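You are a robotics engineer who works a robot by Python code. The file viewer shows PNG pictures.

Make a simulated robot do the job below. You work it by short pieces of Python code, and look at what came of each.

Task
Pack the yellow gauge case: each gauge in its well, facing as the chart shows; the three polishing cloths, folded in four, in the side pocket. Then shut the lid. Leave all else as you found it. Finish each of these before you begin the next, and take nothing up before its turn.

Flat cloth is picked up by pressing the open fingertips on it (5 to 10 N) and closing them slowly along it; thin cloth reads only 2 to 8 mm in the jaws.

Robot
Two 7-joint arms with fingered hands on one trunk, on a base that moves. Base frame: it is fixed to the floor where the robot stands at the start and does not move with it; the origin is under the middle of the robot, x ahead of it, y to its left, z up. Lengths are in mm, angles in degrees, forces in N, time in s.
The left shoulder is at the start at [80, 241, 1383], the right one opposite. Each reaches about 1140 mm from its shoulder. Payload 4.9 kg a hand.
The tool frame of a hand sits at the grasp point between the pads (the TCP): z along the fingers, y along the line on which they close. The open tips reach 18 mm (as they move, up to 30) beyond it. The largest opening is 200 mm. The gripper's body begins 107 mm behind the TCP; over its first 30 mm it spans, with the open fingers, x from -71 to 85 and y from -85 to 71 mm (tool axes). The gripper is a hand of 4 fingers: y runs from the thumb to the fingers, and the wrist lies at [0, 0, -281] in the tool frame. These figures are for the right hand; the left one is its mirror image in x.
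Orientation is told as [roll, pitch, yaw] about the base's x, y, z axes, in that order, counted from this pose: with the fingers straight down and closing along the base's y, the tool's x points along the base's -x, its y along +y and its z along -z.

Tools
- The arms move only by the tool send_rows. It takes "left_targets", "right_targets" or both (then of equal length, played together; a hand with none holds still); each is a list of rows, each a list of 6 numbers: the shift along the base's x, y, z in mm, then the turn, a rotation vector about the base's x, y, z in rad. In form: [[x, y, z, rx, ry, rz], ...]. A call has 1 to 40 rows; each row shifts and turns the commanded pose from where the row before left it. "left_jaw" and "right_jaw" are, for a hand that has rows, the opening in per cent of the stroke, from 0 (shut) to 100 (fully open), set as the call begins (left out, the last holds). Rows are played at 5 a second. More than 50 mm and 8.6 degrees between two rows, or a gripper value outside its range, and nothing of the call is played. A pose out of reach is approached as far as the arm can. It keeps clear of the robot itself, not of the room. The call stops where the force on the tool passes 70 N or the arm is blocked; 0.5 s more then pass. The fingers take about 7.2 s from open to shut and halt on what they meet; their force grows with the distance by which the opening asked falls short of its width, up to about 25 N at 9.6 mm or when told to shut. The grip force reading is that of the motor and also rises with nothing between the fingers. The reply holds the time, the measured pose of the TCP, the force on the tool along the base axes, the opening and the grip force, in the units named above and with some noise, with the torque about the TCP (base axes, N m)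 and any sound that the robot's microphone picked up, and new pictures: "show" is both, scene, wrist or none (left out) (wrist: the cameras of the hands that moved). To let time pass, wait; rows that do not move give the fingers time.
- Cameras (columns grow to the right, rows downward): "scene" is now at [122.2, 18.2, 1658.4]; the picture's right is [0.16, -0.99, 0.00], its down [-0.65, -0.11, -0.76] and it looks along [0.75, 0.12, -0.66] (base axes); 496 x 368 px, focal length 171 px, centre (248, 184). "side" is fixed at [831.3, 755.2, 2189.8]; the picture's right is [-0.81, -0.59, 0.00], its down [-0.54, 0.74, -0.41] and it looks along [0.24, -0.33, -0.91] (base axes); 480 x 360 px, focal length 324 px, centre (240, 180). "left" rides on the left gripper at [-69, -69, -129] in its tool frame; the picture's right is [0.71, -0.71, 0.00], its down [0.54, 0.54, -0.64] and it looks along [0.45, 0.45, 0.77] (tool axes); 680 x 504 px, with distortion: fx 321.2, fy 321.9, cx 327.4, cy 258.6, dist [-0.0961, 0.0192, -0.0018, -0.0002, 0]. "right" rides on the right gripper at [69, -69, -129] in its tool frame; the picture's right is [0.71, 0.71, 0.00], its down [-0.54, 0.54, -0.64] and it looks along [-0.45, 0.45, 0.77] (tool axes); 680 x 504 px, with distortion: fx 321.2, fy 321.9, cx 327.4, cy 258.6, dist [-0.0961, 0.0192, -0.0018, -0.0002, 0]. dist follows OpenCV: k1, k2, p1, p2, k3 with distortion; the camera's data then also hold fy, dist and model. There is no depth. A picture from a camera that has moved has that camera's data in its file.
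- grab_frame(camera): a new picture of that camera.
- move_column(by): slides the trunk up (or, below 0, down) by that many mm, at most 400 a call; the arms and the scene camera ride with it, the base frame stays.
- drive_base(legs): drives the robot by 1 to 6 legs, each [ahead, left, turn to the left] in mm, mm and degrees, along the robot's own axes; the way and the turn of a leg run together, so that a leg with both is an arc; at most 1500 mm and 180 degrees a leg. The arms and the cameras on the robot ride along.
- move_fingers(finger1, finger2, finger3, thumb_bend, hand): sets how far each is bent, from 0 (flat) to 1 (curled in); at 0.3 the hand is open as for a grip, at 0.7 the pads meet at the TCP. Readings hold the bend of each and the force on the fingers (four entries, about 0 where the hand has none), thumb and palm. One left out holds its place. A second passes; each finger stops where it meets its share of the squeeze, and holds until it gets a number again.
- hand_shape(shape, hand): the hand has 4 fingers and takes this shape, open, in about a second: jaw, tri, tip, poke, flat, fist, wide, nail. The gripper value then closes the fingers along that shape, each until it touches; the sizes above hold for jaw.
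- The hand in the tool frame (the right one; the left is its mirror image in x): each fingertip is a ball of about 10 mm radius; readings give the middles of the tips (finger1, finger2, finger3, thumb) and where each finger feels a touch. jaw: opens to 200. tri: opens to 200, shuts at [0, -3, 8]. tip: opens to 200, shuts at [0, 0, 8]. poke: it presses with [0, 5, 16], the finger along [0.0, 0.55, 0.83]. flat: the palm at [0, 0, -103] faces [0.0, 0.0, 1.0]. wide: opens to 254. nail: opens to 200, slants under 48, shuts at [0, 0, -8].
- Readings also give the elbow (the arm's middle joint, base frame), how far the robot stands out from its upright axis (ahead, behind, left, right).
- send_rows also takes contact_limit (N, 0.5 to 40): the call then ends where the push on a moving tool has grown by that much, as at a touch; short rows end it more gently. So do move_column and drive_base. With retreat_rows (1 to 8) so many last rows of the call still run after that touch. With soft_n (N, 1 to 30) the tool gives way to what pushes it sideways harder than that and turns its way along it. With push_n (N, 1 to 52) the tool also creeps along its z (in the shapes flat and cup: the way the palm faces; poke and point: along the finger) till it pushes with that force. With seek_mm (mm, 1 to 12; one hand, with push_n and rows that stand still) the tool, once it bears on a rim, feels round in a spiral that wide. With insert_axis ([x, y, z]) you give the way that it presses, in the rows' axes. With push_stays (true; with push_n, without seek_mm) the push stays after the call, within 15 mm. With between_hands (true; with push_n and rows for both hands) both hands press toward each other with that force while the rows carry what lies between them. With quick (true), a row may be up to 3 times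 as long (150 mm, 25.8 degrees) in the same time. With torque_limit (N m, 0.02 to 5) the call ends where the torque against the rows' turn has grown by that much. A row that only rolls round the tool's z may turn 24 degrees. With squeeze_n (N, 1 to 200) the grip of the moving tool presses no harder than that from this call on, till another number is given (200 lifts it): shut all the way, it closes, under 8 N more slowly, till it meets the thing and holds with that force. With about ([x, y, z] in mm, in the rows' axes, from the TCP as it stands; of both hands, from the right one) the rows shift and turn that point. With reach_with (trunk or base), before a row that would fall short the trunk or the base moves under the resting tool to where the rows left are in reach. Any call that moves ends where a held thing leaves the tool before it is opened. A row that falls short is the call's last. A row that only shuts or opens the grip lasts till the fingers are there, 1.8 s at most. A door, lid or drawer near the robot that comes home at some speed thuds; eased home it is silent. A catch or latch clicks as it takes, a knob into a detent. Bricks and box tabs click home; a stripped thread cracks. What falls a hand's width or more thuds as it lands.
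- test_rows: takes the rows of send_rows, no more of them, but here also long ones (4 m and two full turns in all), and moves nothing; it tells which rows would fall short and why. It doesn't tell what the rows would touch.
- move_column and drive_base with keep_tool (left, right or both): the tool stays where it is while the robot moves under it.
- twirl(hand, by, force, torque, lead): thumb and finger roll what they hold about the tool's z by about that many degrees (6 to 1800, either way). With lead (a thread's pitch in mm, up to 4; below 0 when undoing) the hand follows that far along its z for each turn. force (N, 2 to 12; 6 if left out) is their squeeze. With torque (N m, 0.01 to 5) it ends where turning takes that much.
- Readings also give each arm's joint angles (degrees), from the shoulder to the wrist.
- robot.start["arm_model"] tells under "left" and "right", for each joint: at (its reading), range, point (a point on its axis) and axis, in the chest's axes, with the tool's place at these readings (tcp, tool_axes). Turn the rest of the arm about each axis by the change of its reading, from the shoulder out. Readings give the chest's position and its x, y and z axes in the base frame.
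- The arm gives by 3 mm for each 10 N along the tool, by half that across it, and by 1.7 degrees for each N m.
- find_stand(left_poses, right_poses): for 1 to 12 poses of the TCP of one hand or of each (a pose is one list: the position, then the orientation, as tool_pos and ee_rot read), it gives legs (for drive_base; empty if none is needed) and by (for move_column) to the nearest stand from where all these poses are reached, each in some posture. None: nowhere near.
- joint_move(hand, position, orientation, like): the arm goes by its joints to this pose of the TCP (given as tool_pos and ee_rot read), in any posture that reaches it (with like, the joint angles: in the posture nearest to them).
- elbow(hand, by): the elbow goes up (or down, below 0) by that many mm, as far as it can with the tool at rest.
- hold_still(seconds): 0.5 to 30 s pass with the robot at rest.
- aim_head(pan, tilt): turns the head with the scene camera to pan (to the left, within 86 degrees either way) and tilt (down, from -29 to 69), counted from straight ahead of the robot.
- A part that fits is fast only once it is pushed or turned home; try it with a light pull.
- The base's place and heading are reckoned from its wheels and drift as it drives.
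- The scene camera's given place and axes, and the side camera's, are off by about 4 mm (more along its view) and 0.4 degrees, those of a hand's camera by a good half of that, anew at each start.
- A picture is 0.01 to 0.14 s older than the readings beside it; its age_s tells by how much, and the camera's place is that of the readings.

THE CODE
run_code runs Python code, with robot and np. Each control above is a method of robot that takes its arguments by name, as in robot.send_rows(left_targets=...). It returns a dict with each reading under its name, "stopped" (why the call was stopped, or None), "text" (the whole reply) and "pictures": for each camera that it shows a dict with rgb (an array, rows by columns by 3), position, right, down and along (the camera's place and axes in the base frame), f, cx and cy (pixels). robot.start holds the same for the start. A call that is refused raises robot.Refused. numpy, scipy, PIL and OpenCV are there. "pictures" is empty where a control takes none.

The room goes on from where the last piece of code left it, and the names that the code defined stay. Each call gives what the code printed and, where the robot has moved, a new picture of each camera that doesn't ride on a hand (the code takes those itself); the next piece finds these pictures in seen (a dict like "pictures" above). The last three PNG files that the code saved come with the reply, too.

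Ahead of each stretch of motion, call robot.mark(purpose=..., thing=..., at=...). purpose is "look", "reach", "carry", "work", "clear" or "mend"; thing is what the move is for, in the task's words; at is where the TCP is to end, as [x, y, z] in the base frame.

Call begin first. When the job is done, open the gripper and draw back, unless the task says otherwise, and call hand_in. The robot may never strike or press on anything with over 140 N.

Request:
begin()

```text
The code runs in /workdir/runs/start0.
t: 0.0
left_tool_pos: [717.5, 385.2, 1260.0]
left_ee_rot: [0.0, 0.0, 0.1]
left_ft_force: [0.0, 0.0, 0.0]
left_wrist_torque: [0.0, 0.0, 0.0]
left_opening: 199.8
left_grip_force: 0.1
left_shape: jaw
left_bend: [0.3, 0.3, 0.3, 0.3]
left_finger forces: [0.0, 0.1, 0.0, 0.0, 0.1, 0.0]
left_fingertips: [[-109.1, 0.4, 8.8], [0.3, 110.1, 7.8], [110.1, 0.2, 8.2], [1.2, -110.0, 8.2]]
left_joint angles: [56.9, 102.9, -83.1, 90.3, 102.8, -96.5, 125.0]
left_elbow: [352.0, 583.0, 1488.0]
right_tool_pos: [663.2, -142.5, 1233.8]
right_ee_rot: [-0.1, 0.0, 0.1]
right_ft_force: [0.0, 0.0, 0.0]
right_wrist_torque: [0.0, 0.0, 0.0]
right_opening: 199.8
right_grip_force: 0.1
right_shape: jaw
right_bend: [0.3, 0.3, 0.3, 0.3]
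right_finger forces: [0.0, 0.0, 0.0, 0.1, 0.0, 0.0]
right_fingertips: [[109.3, 0.0, 8.3], [-0.7, 109.4, 8.0], [-108.9, 0.1, 7.7], [0.9, -110.3, 7.8]]
right_joint angles: [-59.2, 98.5, 80.2, 103.3, 79.6, 97.3, 44.4]
right_elbow: [341.0, 117.0, 1456.0]
trunk travel left (down, up): [-401.0, 439.0]
robot x, y, heading: [2.3, 2.5, -0.2]
stands out: [840.0, 300.0, 670.0, 340.0]
chest position: [6.6, 3.5, 1383.2]
chest axes: [[1.0, 0.0, -0.0048], [0.0, 1.0, -0.0026], [0.0048, 0.0026, 1.0]]
head pan, tilt: [9.4, 40.6]
at 0 s; pictures: scene, side
```

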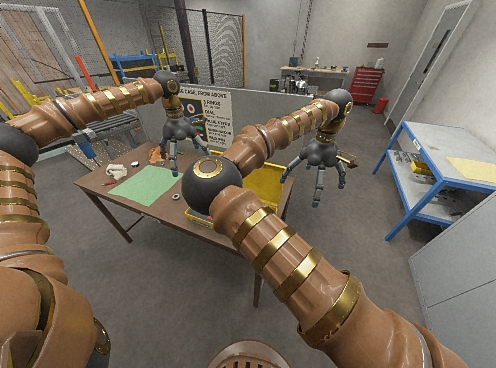

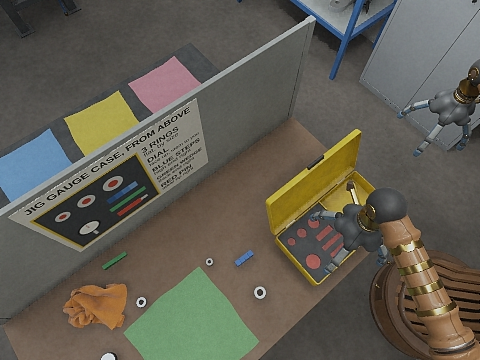

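```python
import numpy as np, cv2
from PIL import Image
print(robot.start.keys())
def save(p,name,s=1,crop=None):
    a=p['rgb']
    if crop: a=a[crop[1]:crop[3],crop[0]:crop[2]]
    im=Image.fromarray(a)
    if s!=1: im=im.resize((int(im.width*s),int(im.height*s)),Image.LANCZOS)
    im.save(name)
P={}
for c in ['scene','side','left','right']:
    r=robot.grab_frame(camera=c)
    P[c]=r['pictures'][c]
    print(c,{k:v for k,v in P[c].items() if k!='rgb'})
save(P['side'],'side.png',3)
save(P['left'],'left.png',2)
save(P['right'],'right.png',2)
print(robot.start['arm_model'])
```

```text
dict_keys(['stopped', 'text', 't', 'left_tool_pos', 'left_ee_rot', 'left_ft_force', 'left_wrist_torque', 'left_opening', 'left_grip_force', 'left_shape', 'left_bend', 'left_finger forces', 'left_fingertips', 'left_joint angles', 'left_elbow', 'right_tool_pos', 'right_ee_rot', 'right_ft_force', 'right_wrist_torque', 'right_opening', 'right_grip_force', 'right_shape', 'right_bend', 'right_finger forces', 'right_fingertips', 'right_joint angles', 'right_elbow', 'trunk travel left (down, up)', 'robot x, y, heading', 'stands out', 'chest position', 'chest axes', 'head pan, tilt', 'pictures', 'arm_model'])
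scene {'position': array([ 122.2,   18.2, 1658.4]), 'right': array([ 0.163 , -0.9866,  0.0017]), 'down': array([-0.6461, -0.1081, -0.7555]), 'along': array([ 0.7456,  0.122 , -0.6551]), 'f': 170.8, 'cx': 248.0, 'cy': 184.0, 'age_s': 0.022}
side {'position': array([ 831.3,  755.2, 2189.8]), 'right': array([-0.8093, -0.5874,  0.    ]), 'down': array([-0.5356,  0.738 , -0.4105]), 'along': array([ 0.2411, -0.3322, -0.9119]), 'f': 323.7, 'cx': 240.0, 'cy': 180.0, 'age_s': 0.025}
left {'position': array([ 787.5,  315.5, 1388.8]), 'right': array([-7.058e-01, -7.085e-01,  1.000e-04]), 'down': array([-0.5427,  0.5409,  0.6426]), 'along': array([-0.4553,  0.4535, -0.7662]), 'f': 321.2, 'cx': 327.4, 'cy': 258.6, 'fy': 321.9, 'dist': array([-0.0961,  0.0192, -0.0018, -0.0002,  0.    ]), 'model': 'radial', 'age_s': 0.023}
right {'position': array([ 593.3, -211.1, 1362.9]), 'right': array([-0.7083,  0.7059, -0.0012]), 'down': array([0.5401, 0.5432, 0.6427]), 'along': array([ 0.4543,  0.4546, -0.7661]), 'f': 321.2, 'cx': 327.4, 'cy': 258.6, 'fy': 321.9, 'dist': array([-0.0961,  0.0192, -0.0018, -0.0002,  0.    ]), 'model': 'radial', 'age_s': 0.048}
{'left': {'at': [56.87, 102.91, -83.1, 90.28, 102.8, -96.54, 124.98], 'range': [[-107.0, 107.0], [-66.0, 124.0], [-147.0, 147.0], [2.0, 147.0], [-164.0, 164.0], [-115.0, 115.0], [-172.0, 172.0]], 'point': [[72.9, 237.1, 111.4], [73.4, 237.4, 1.1], [144.7, 346.8, 31.7], [345.0, 578.8, 108.0], [474.6, 537.2, 133.1], [703.0, 377.4, 166.4], [703.6, 377.7, 96.4]], 'axis': [[-0.0048, -0.0026, 1.0], [0.8374, -0.5466, 0.0026], [-0.5317, -0.8157, -0.228], [0.2264, 0.1226, -0.9663], [-0.8135, 0.5693, -0.1184], [-0.5725, -0.8199, -0.0089], [-0.0088, -0.0047, 1.0]], 'slides': [False, False, False, False, False, False, False], 'tcp': [705.4, 378.7, -114.3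], 'tool_axes': [[-1.0, -0.0009, -0.0088], [-0.0009, 1.0, 0.0047], [0.0088, 0.0047, -1.0]]}, 'right': {'at': [-59.17, 98.49, 80.21, 103.33, 79.65, 97.33, 44.4], 'range': [[-107.0, 107.0], [-66.0, 124.0], [-147.0, 147.0], [2.0, 147.0], [-164.0, 164.0], [-115.0, 115.0], [-172.0, 172.0]], 'point': [[72.9, -244.8, 110.2], [73.4, -244.5, -0.1], [141.3, -130.6, 20.3], [334.2, 113.3, 75.1], [454.1, 48.9, 100.2], [648.8, -150.0, 137.0], [649.4, -149.7, 67.0]], 'axis': [[0.0048, 0.0026, -1.0], [0.8587, -0.5125, 0.0028], [0.5061, 0.8489, 0.1523], [0.2253, 0.0403, -0.9735], [0.6934, -0.7085, 0.1311], [0.7137, 0.7003, 0.0096], [0.0094, 0.0042, -0.9999]], 'slides': [False, False, False, False, False, False, False], 'tcp': [651.4, -148.8, -143.7], 'tool_axes': [[-1.0, -0.001, -0.0094], [-0.001, 1.0, 0.0042], [0.0094, 0.0042, -0.9999]]}}
at 0 s; pictures: side.png, left.png, right.png
```

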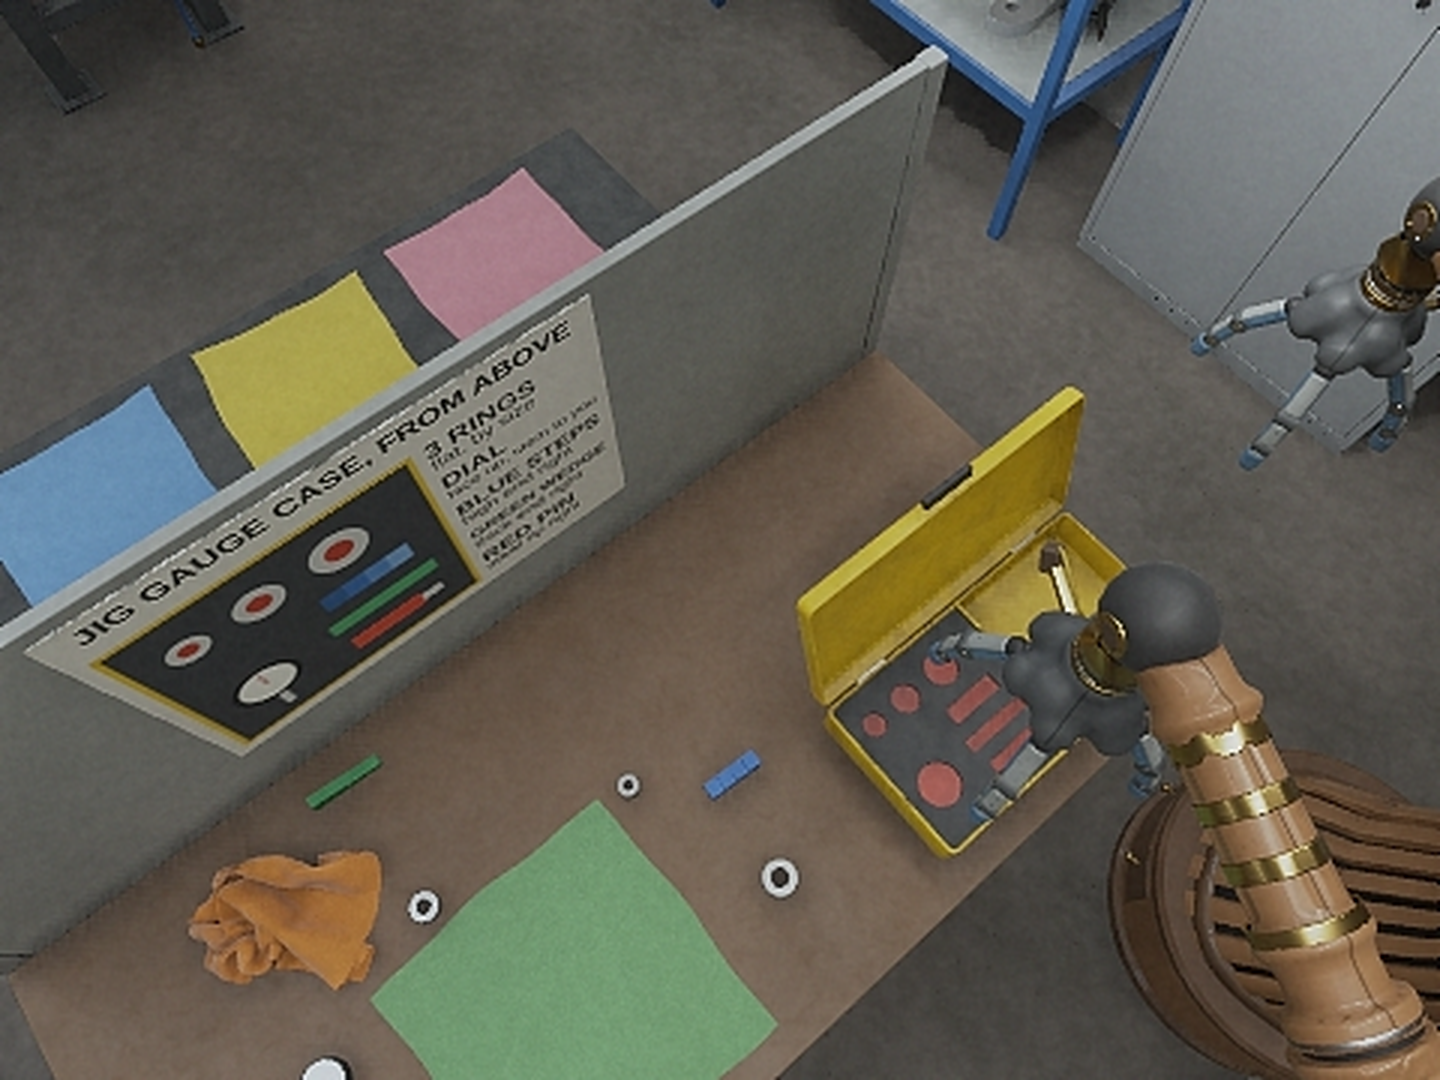

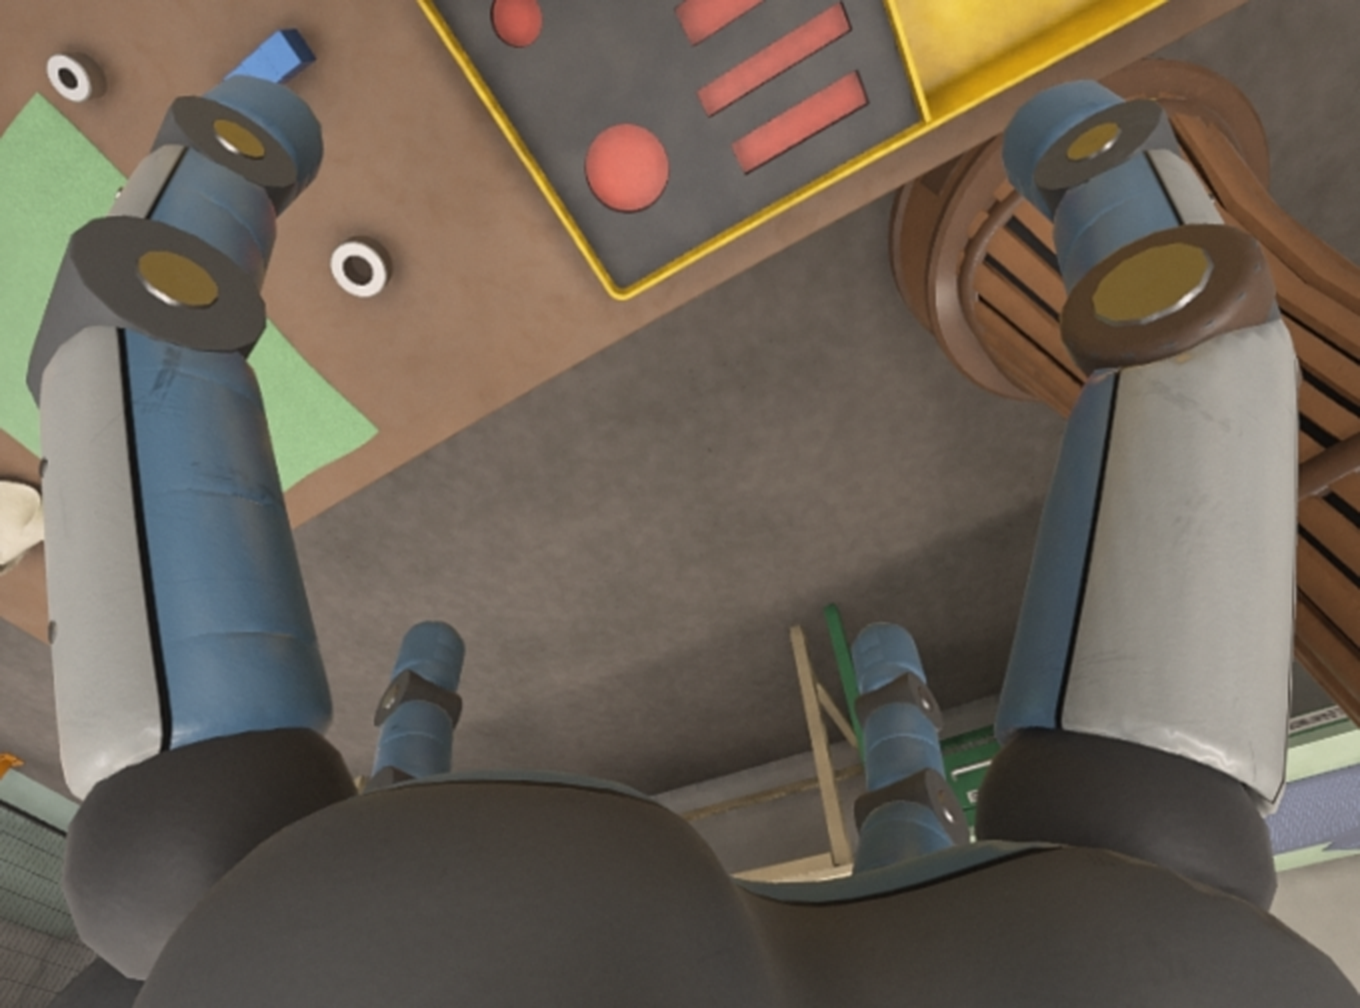

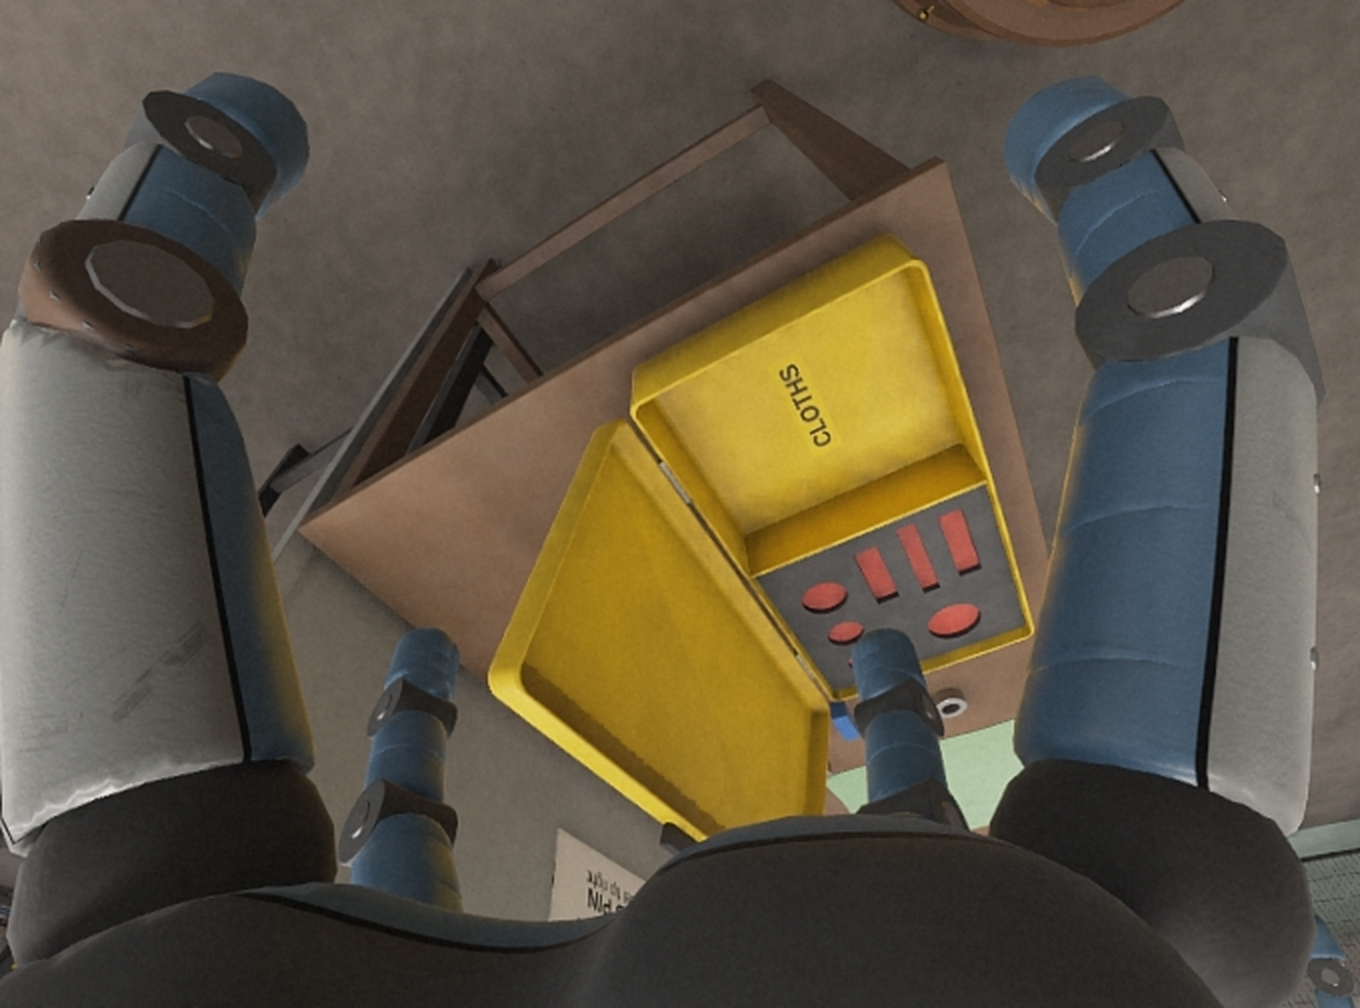

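```python
save(P['scene'],'scene.png',3)
save(P['scene'],'scene_c.png',6,(60,70,310,250))
save(P['side'],'side_c.png',6,(0,90,230,260))
```

```text
at 0 s; pictures: scene.png, scene_c.png, side_c.png
```

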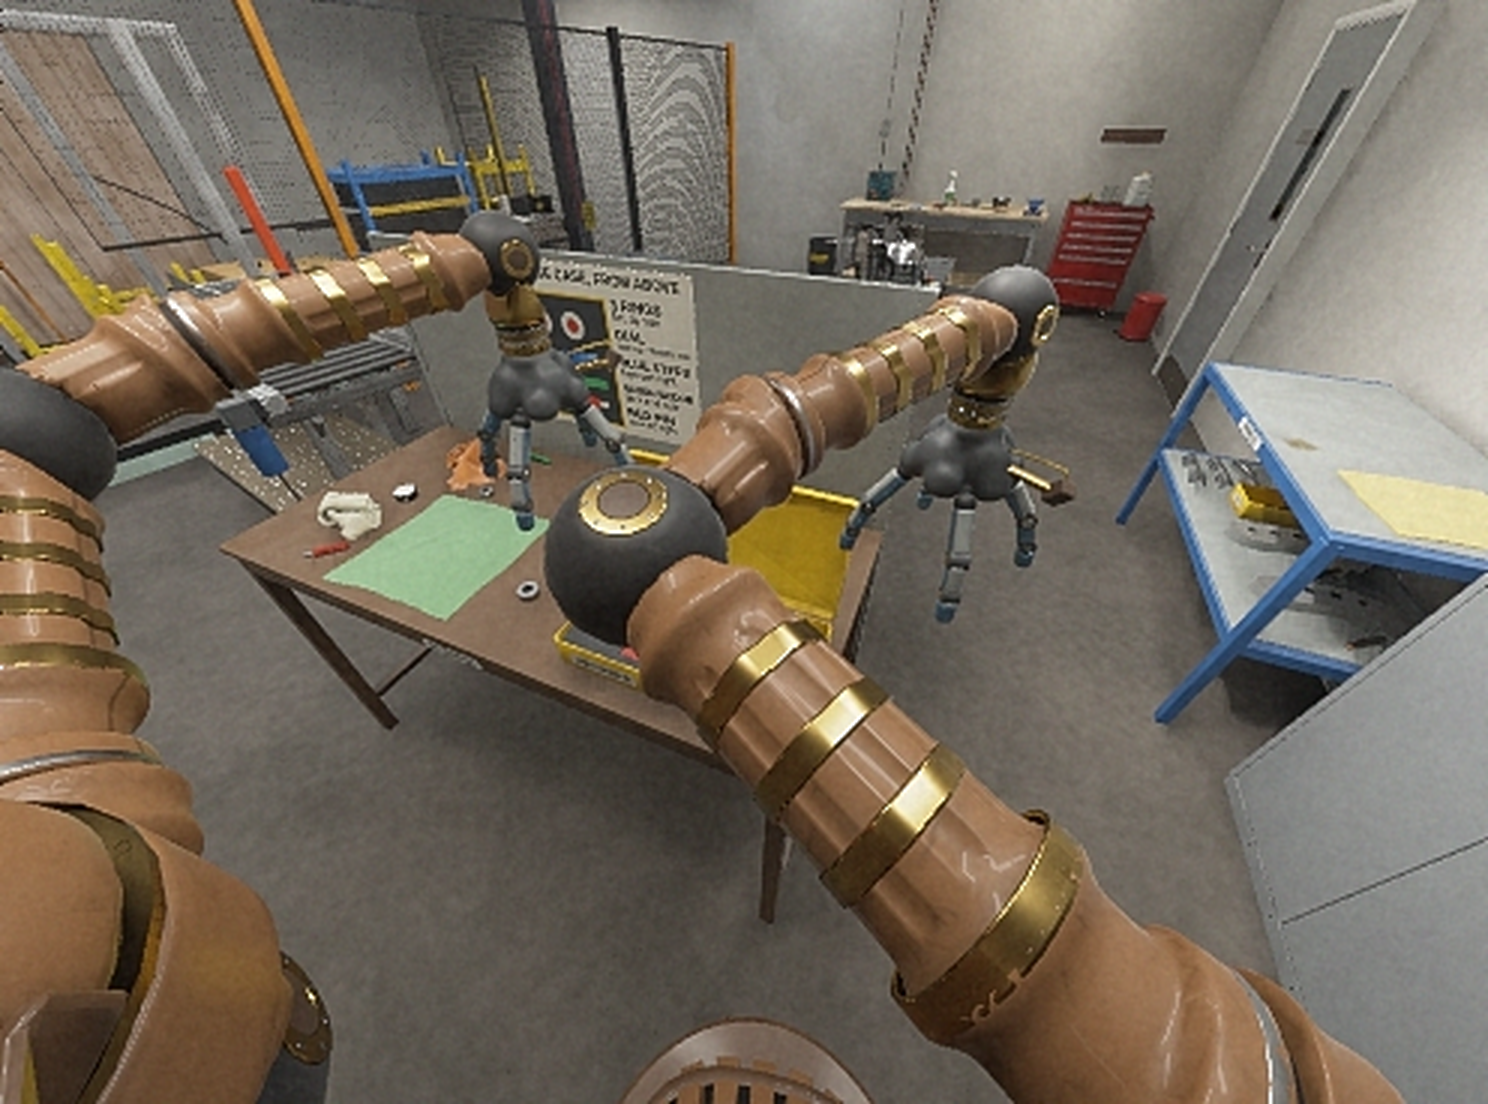

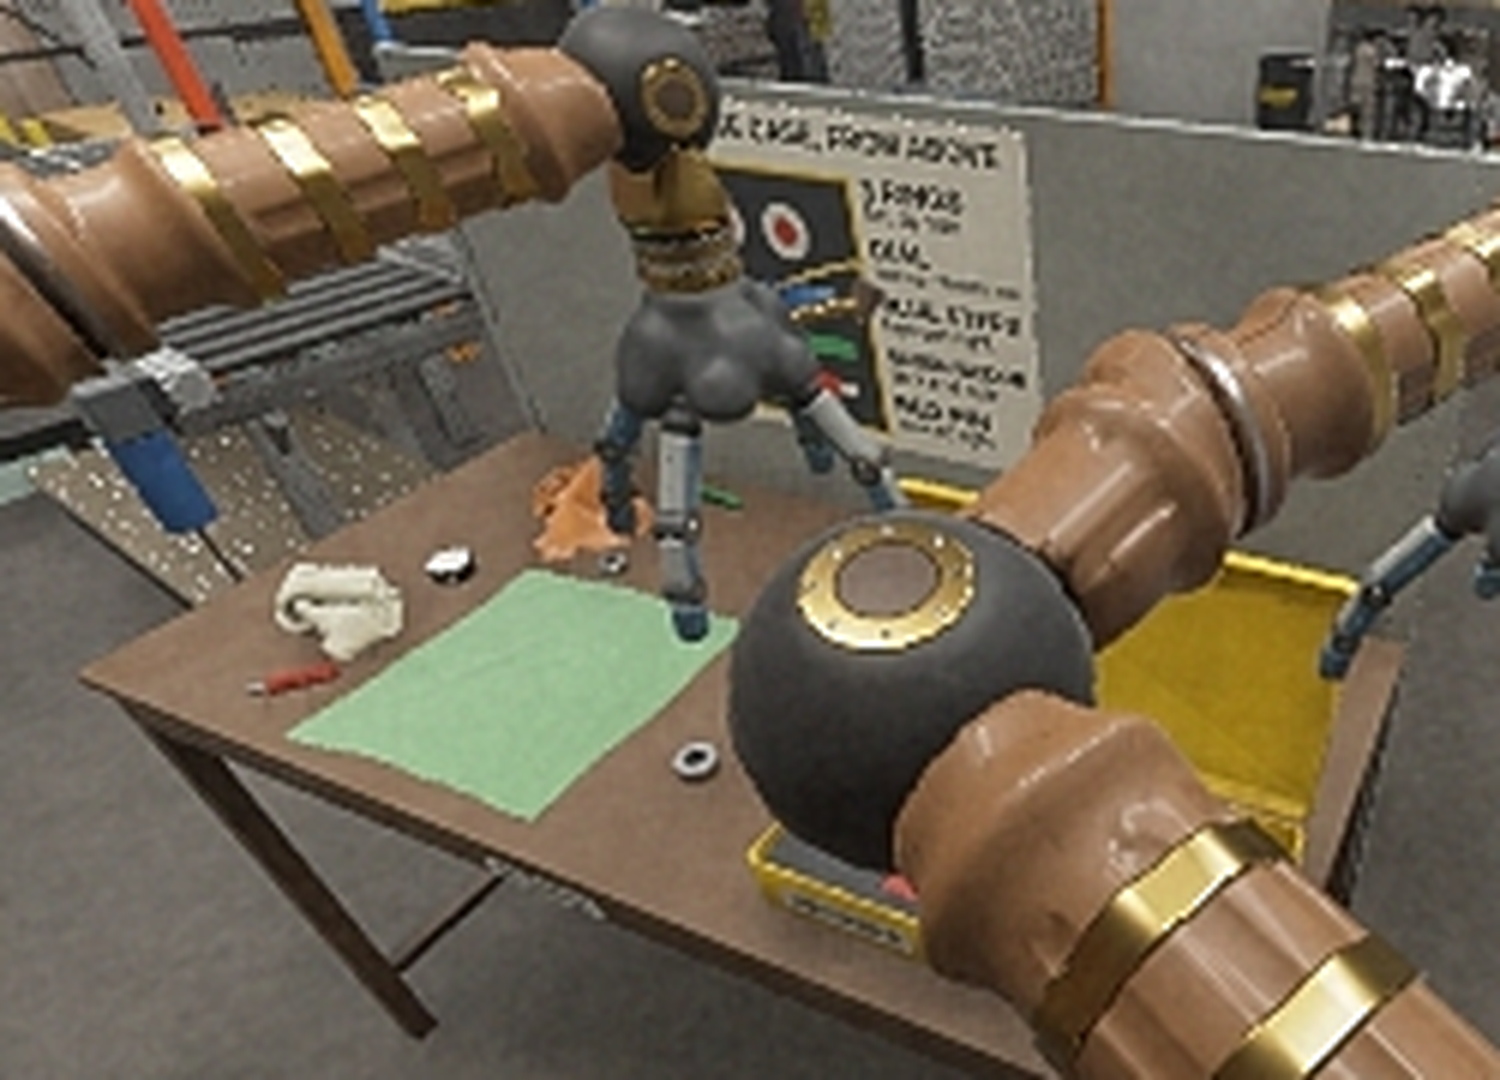

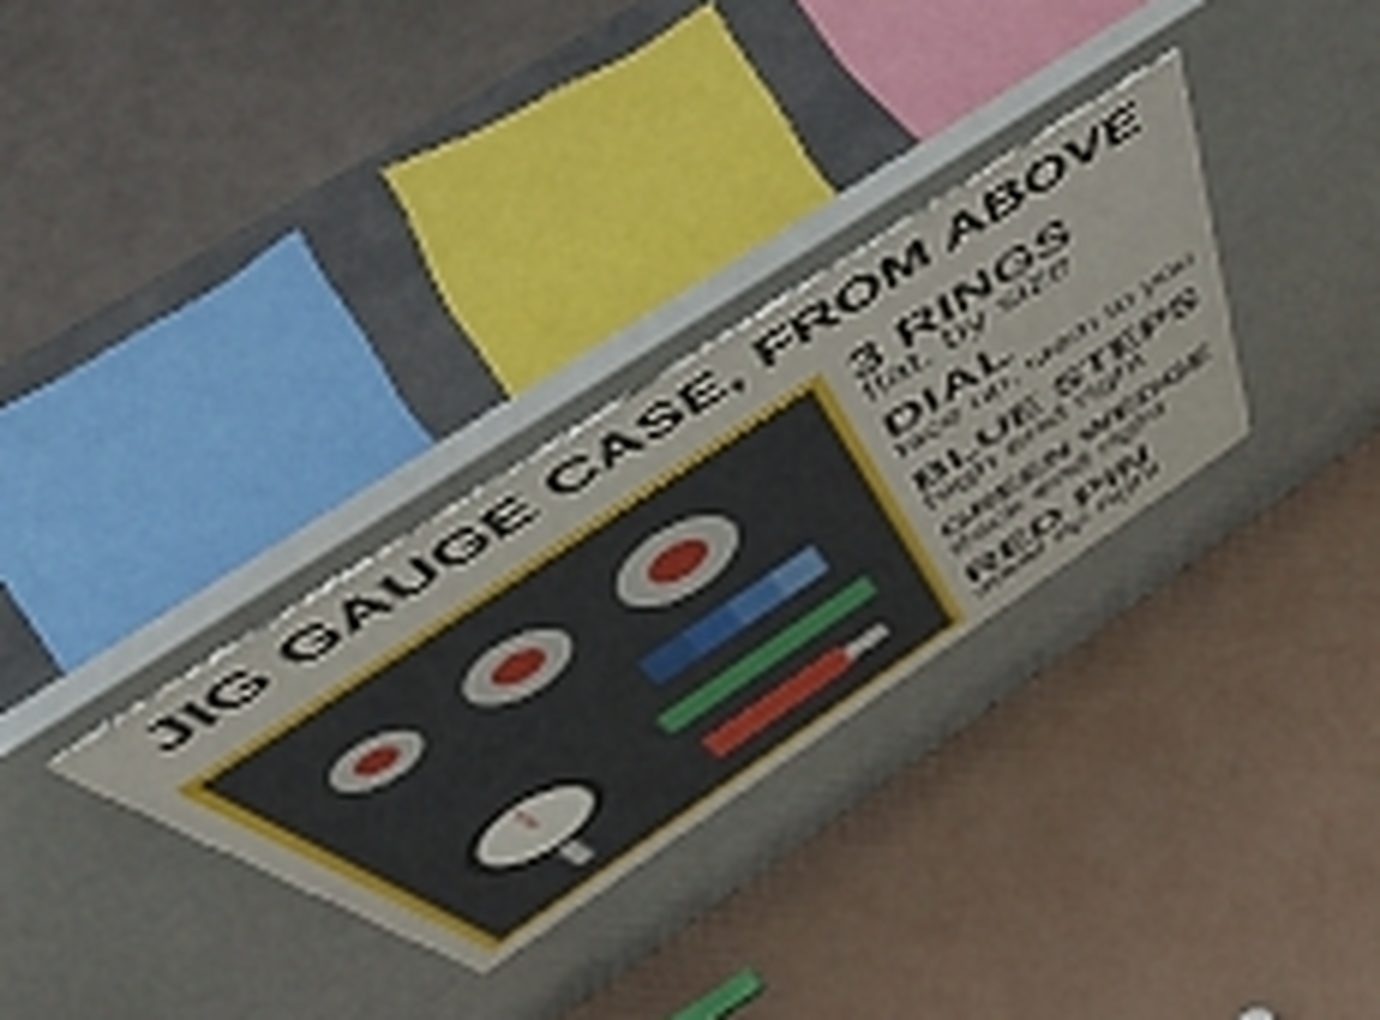

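```python
def ray(p,u,v):
    fx=p['f']; fy=p.get('fy',fx)
    if 'dist' in p:
        K=np.array([[fx,0,p['cx']],[0,fy,p['cy']],[0,0,1]])
        x,y=cv2.undistortPointsIter(np.array([[[u,v]]],float),K,np.array(p['dist'],float),None,None,(3,50,1e-9))[0,0]
    else: x,y=(u-p['cx'])/fx,(v-p['cy'])/fy
    d=np.array(p['along'])+x*np.array(p['right'])+y*np.array(p['down'])
    return np.array(p['position'],float),d/np.linalg.norm(d)
def onz(p,u,v,z):
    o,d=ray(p,u,v); return o+d*(z-o[2])/d[2]
def tri(*obs):
    A=np.zeros((3,3));b=np.zeros(3);rs=[]
    for p,u,v in obs:
        o,d=ray(p,u,v);M=np.eye(3)-np.outer(d,d);A+=M;b+=M@o;rs.append((o,M))
    x=np.linalg.solve(A,b)
    return x.round(1),[round(float(np.linalg.norm(M@(x-o))),1) for o,M in rs]
def proj(p,X):
    X=np.asarray(X,float)-np.array(p['position'])
    z=X@np.array(p['along']);x=X@np.array(p['right'])/z;y=X@np.array(p['down'])/z
    fx=p['f']; fy=p.get('fy',fx)
    if 'dist' in p:
        k1,k2,p1,p2,k3=p['dist'];r2=x*x+y*y;c=1+k1*r2+k2*r2*r2
        x,y=x*c+2*p1*x*y+p2*(r2+2*x*x),y*c+p1*(r2+2*y*y)+2*p2*x*y
    u=fx*x+p['cx'];v=fy*y+p['cy']
    u=np.where(z>0,u,-1e4)
    return np.stack([u,v],-1)
def avg(c,n=6):
    ps=[robot.grab_frame(camera=c)['pictures'][c] for _ in range(n)]
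    p=dict(ps[-1]);p['rgb']=np.mean([q['rgb'].astype(float) for q in ps],0).round().astype(np.uint8)
    for k in ['position','right','down','along']: p[k]=np.mean([q[k] for q in ps],0)
    return p
def rect(p,O,ex,ey,w,h,s):
    # picture of the plane O + a*ex + b*ey, a in 0..w , b in 0..h, s px per mm
    a,b=np.meshgrid(np.arange(int(w*s))/s,np.arange(int(h*s))/s)
    X=np.array(O)+a[...,None]*np.array(ex)+b[...,None]*np.array(ey)
    uv=proj(p,X).astype(np.float32)
    return cv2.remap(p['rgb'],uv[...,0]-0.5*PO,uv[...,1]-0.5*PO,cv2.INTER_CUBIC)
PO=1
S=P['side'];C=P['scene'];L=P['left'];R=P['right']
print('big ring',tri((S,780/3,877/3),(L,359/2,267/2),(C,527/3,590/3),(R,951/2,707/2)))
print('green corner',tri((S,777/3,1024/3),(L,378/2,431/2),(C,445/3,620/3)))
print('green corner2',tri((S,598/3,800/3),(L,38/2,93/2)))
print('small ring',tri((S,628/3,785/3),(L,68/2,77/2)))
print('dial well',tri((S,939/3,784/3),(L,627/2,167/2),(R,954/2,619/2)))
print('case corner',tri((S,947/3,853/3),(L,622/2,296/2),(R,1030/2,637/2)))
print('table far right',tri((S,876/3,352/3),(R,301/2,527/2),(C,881/3,531/3)))
print('part top right',tri((S,940/3,52/3),(C,941/3,288/3)))
print('chart top right',tri((S,590/3,295/3),(C,693/3,275/3)))
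print('chart bot right',tri((S,624/3,485/3),(C,700/3,447/3)))
print('lid corner',tri((S,1075/3,390/3),(R,495/2,680/2)))
```

```text
big ring (array([835.9, 614.9, 861.8]), [2.4, 4.3, 7.9, 6.8])
green corner (array([740.1, 759.9, 836.6]), [4.0, 2.3, 4.0])
green corner2 (array([1094.2,  674.9,  844.7]), [0.5, 0.5])
small ring (array([1070.5,  636.9,  861.6]), [0.3, 0.3])
dial well (array([734.9, 398.3, 902.2]), [2.6, 3.5, 1.6])
case corner (array([681.3, 467.1, 918. ]), [6.4, 8.4, 3.6])
table far right (array([1179.4, -163.6,  849.2]), [2.4, 4.8, 3.7])
part top right (array([1193.2, -170.7, 1409.1]), [0.5, 0.5])
chart top right (array([1309.5,  322.5, 1388.7]), [3.0, 3.0])
chart bot right (array([1308.5,  328. ,  975. ]), [5.1, 5.1])
lid corner (array([ 867.7,  -60.4, 1146.2]), [2.9, 2.9])
at 0 s; pictures: none, as the robot has not moved
```

```python
S=avg('side',10);C=avg('scene',10);L=avg('left',4);R=avg('right',4)
def top(p,z,x0,x1,y0,y1,s,grid=100):
    im=rect(p,[x1,y1,z],[0,-1,0],[-1,0,0],y1-y0,x1-x0,s).copy()
    if grid:
        for x in range(int(np.ceil(x0/grid))*grid,int(x1)+1,grid):
            v=int((x1-x)*s); cv2.line(im,(0,v),(12,v),(255,255,0),1); cv2.putText(im,str(x),(14,v+4),0,0.4,(255,255,0),1)
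            for y in range(int(np.ceil(y0/grid))*grid,int(y1)+1,grid):
                cv2.drawMarker(im,(int((y1-y)*s),v),(0,255,255),cv2.MARKER_CROSS,5,1)
        for y in range(int(np.ceil(y0/grid))*grid,int(y1)+1,grid):
            u=int((y1-y)*s); cv2.line(im,(u,0),(u,12),(255,255,0),1); cv2.putText(im,str(y),(u-12,24),0,0.4,(255,255,0),1)
    return im
Image.fromarray(top(S,843,450,2200,-350,1550,0.7)).save('a.png')
Image.fromarray(top(C,843,400,1700,-350,1650,0.7)).save('b.png')
p0=np.array([1309,325,1390.]); e=np.array([1309-1193,325+170,0.]); e/=np.linalg.norm(e)
print(e)
Image.fromarray(rect(S,p0+e*700+[0,0,20],-e,[0,0,-1],730,470,2)).save('c.png')
```

```text
[0.22816219 0.97362314 0.        ]
at 0 s; pictures: a.png, b.png, c.png
```

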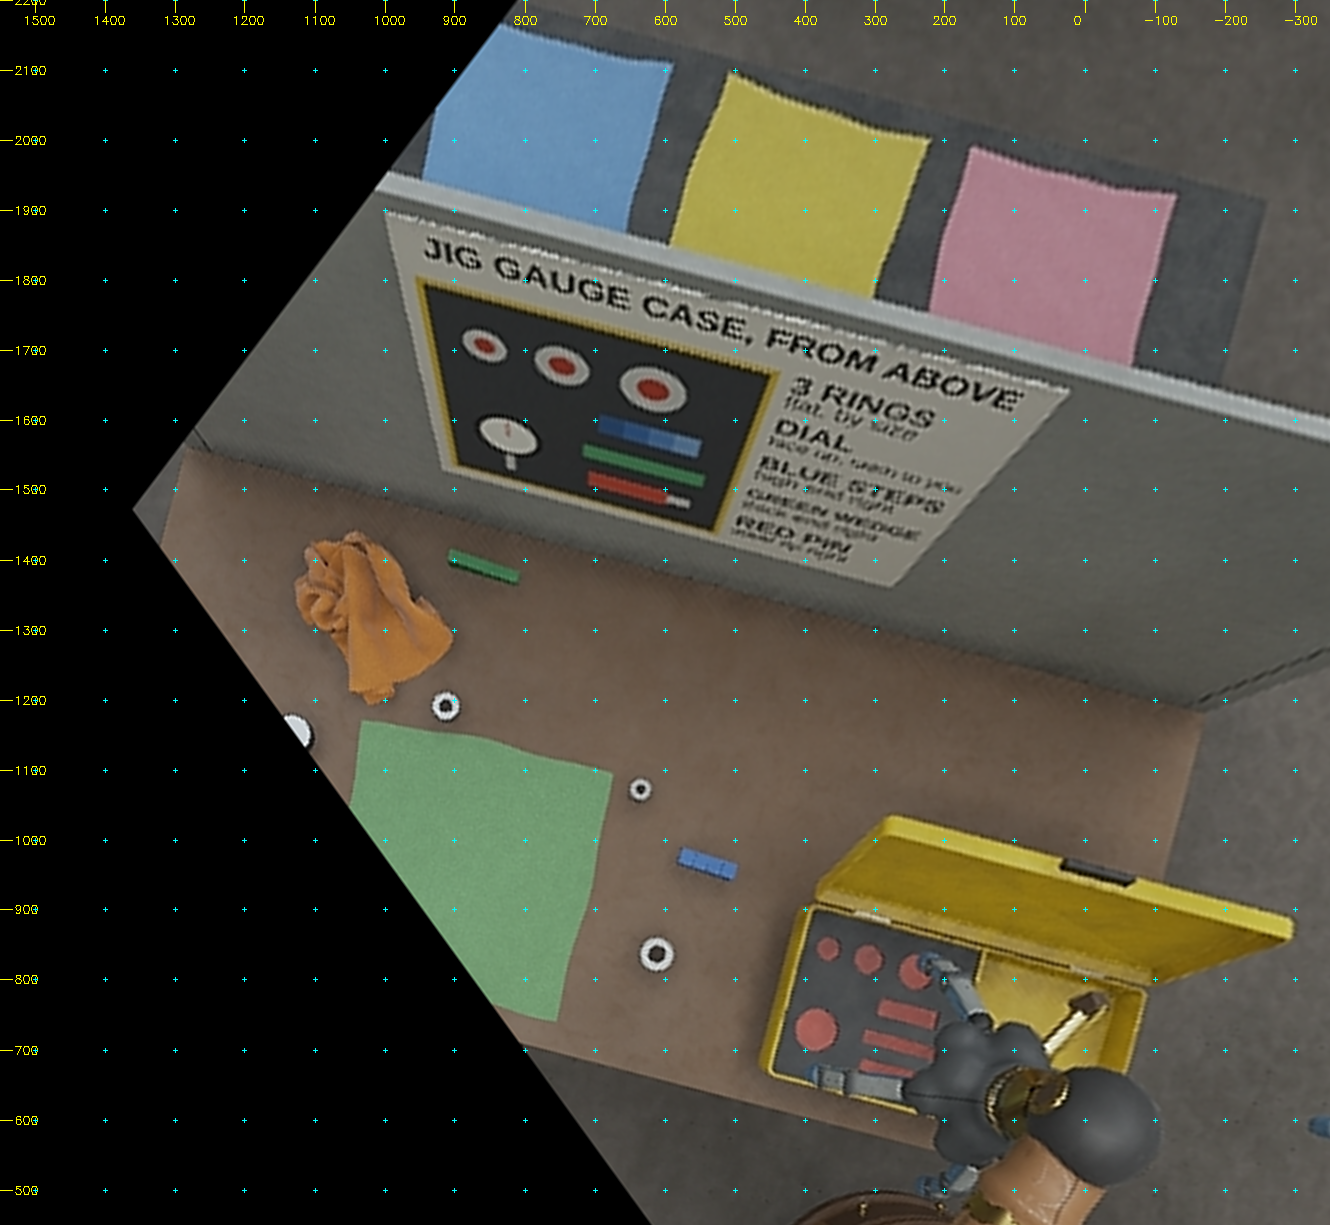

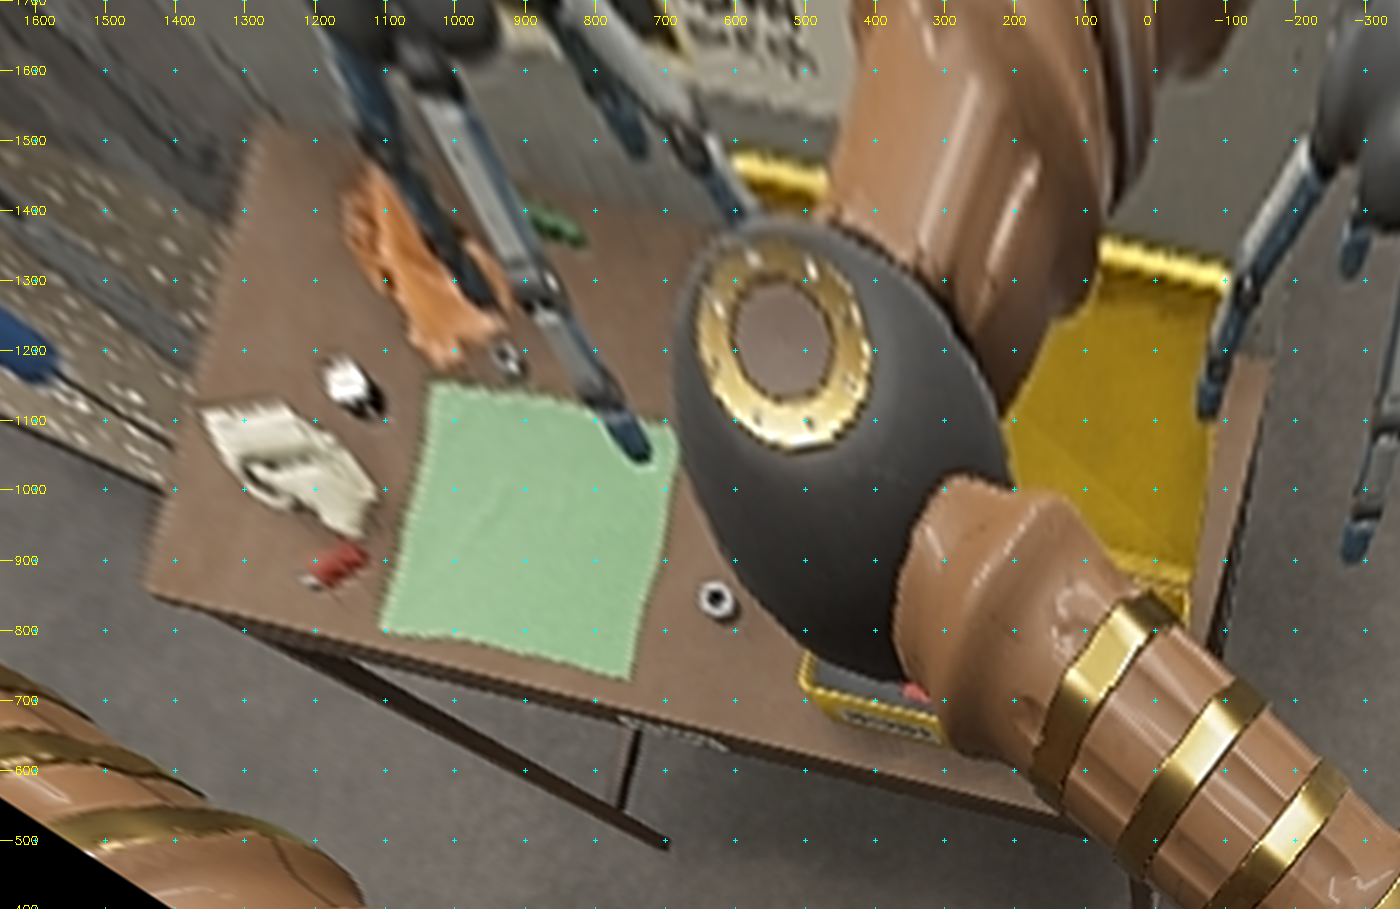

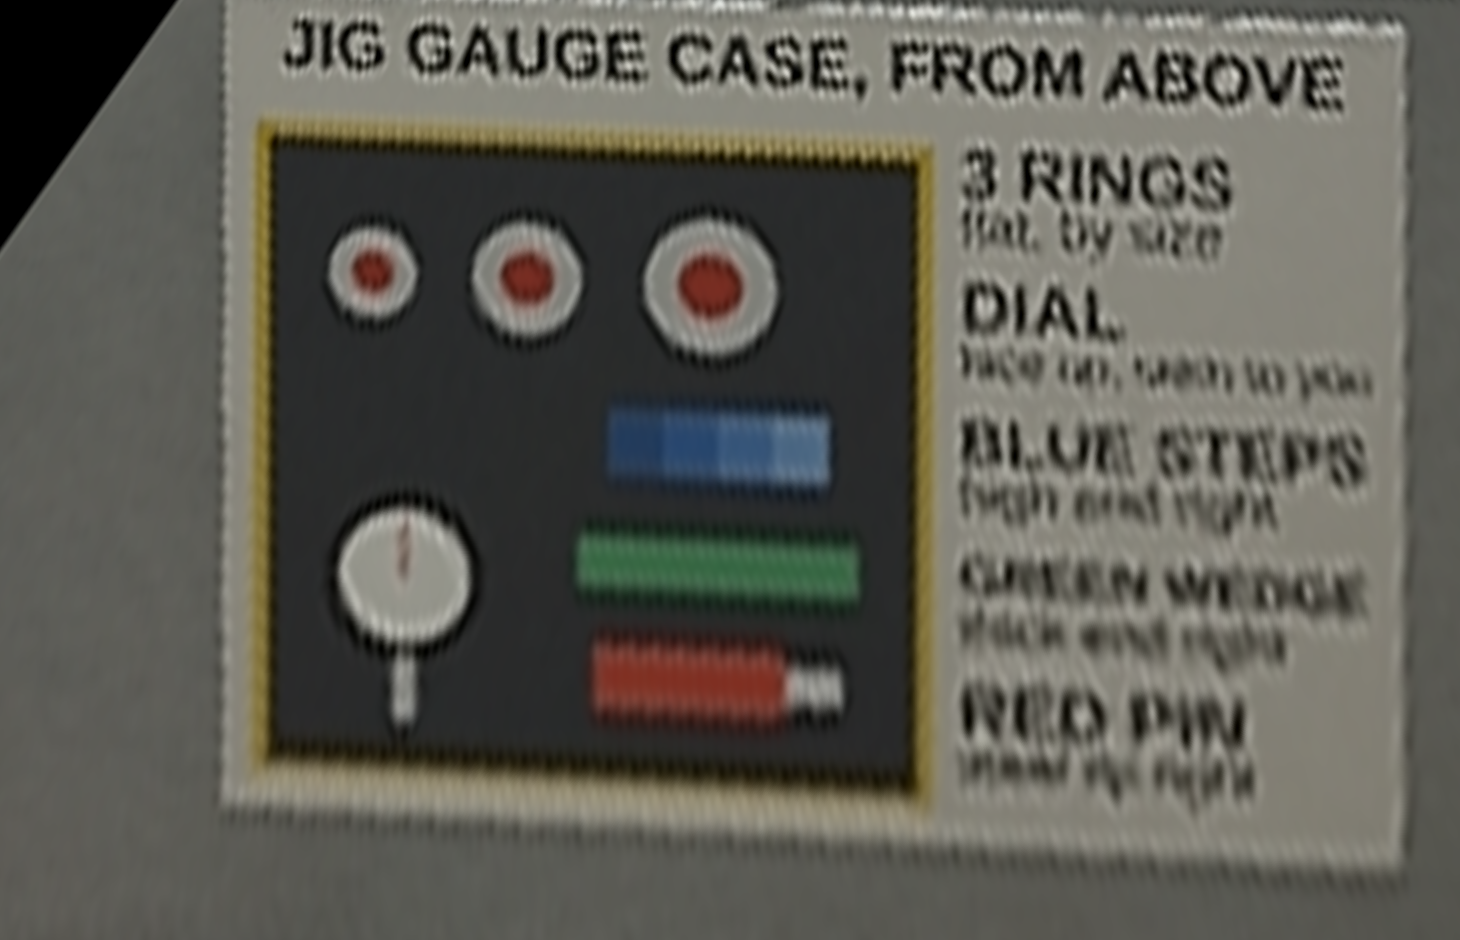

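```python
Image.fromarray(np.hstack([top(L,0,-1500,1500,-500,2500,0.25,500),top(C,0,-1500,1500,-500,2500,0.25,500)])).save('a.png')
save(S,'b.png',8,(90,235,280,320))
Image.fromarray(top(L,905,600,900,150,520,3,50)).save('c.png')
```

```text
at 0 s; pictures: a.png, b.png, c.png
```

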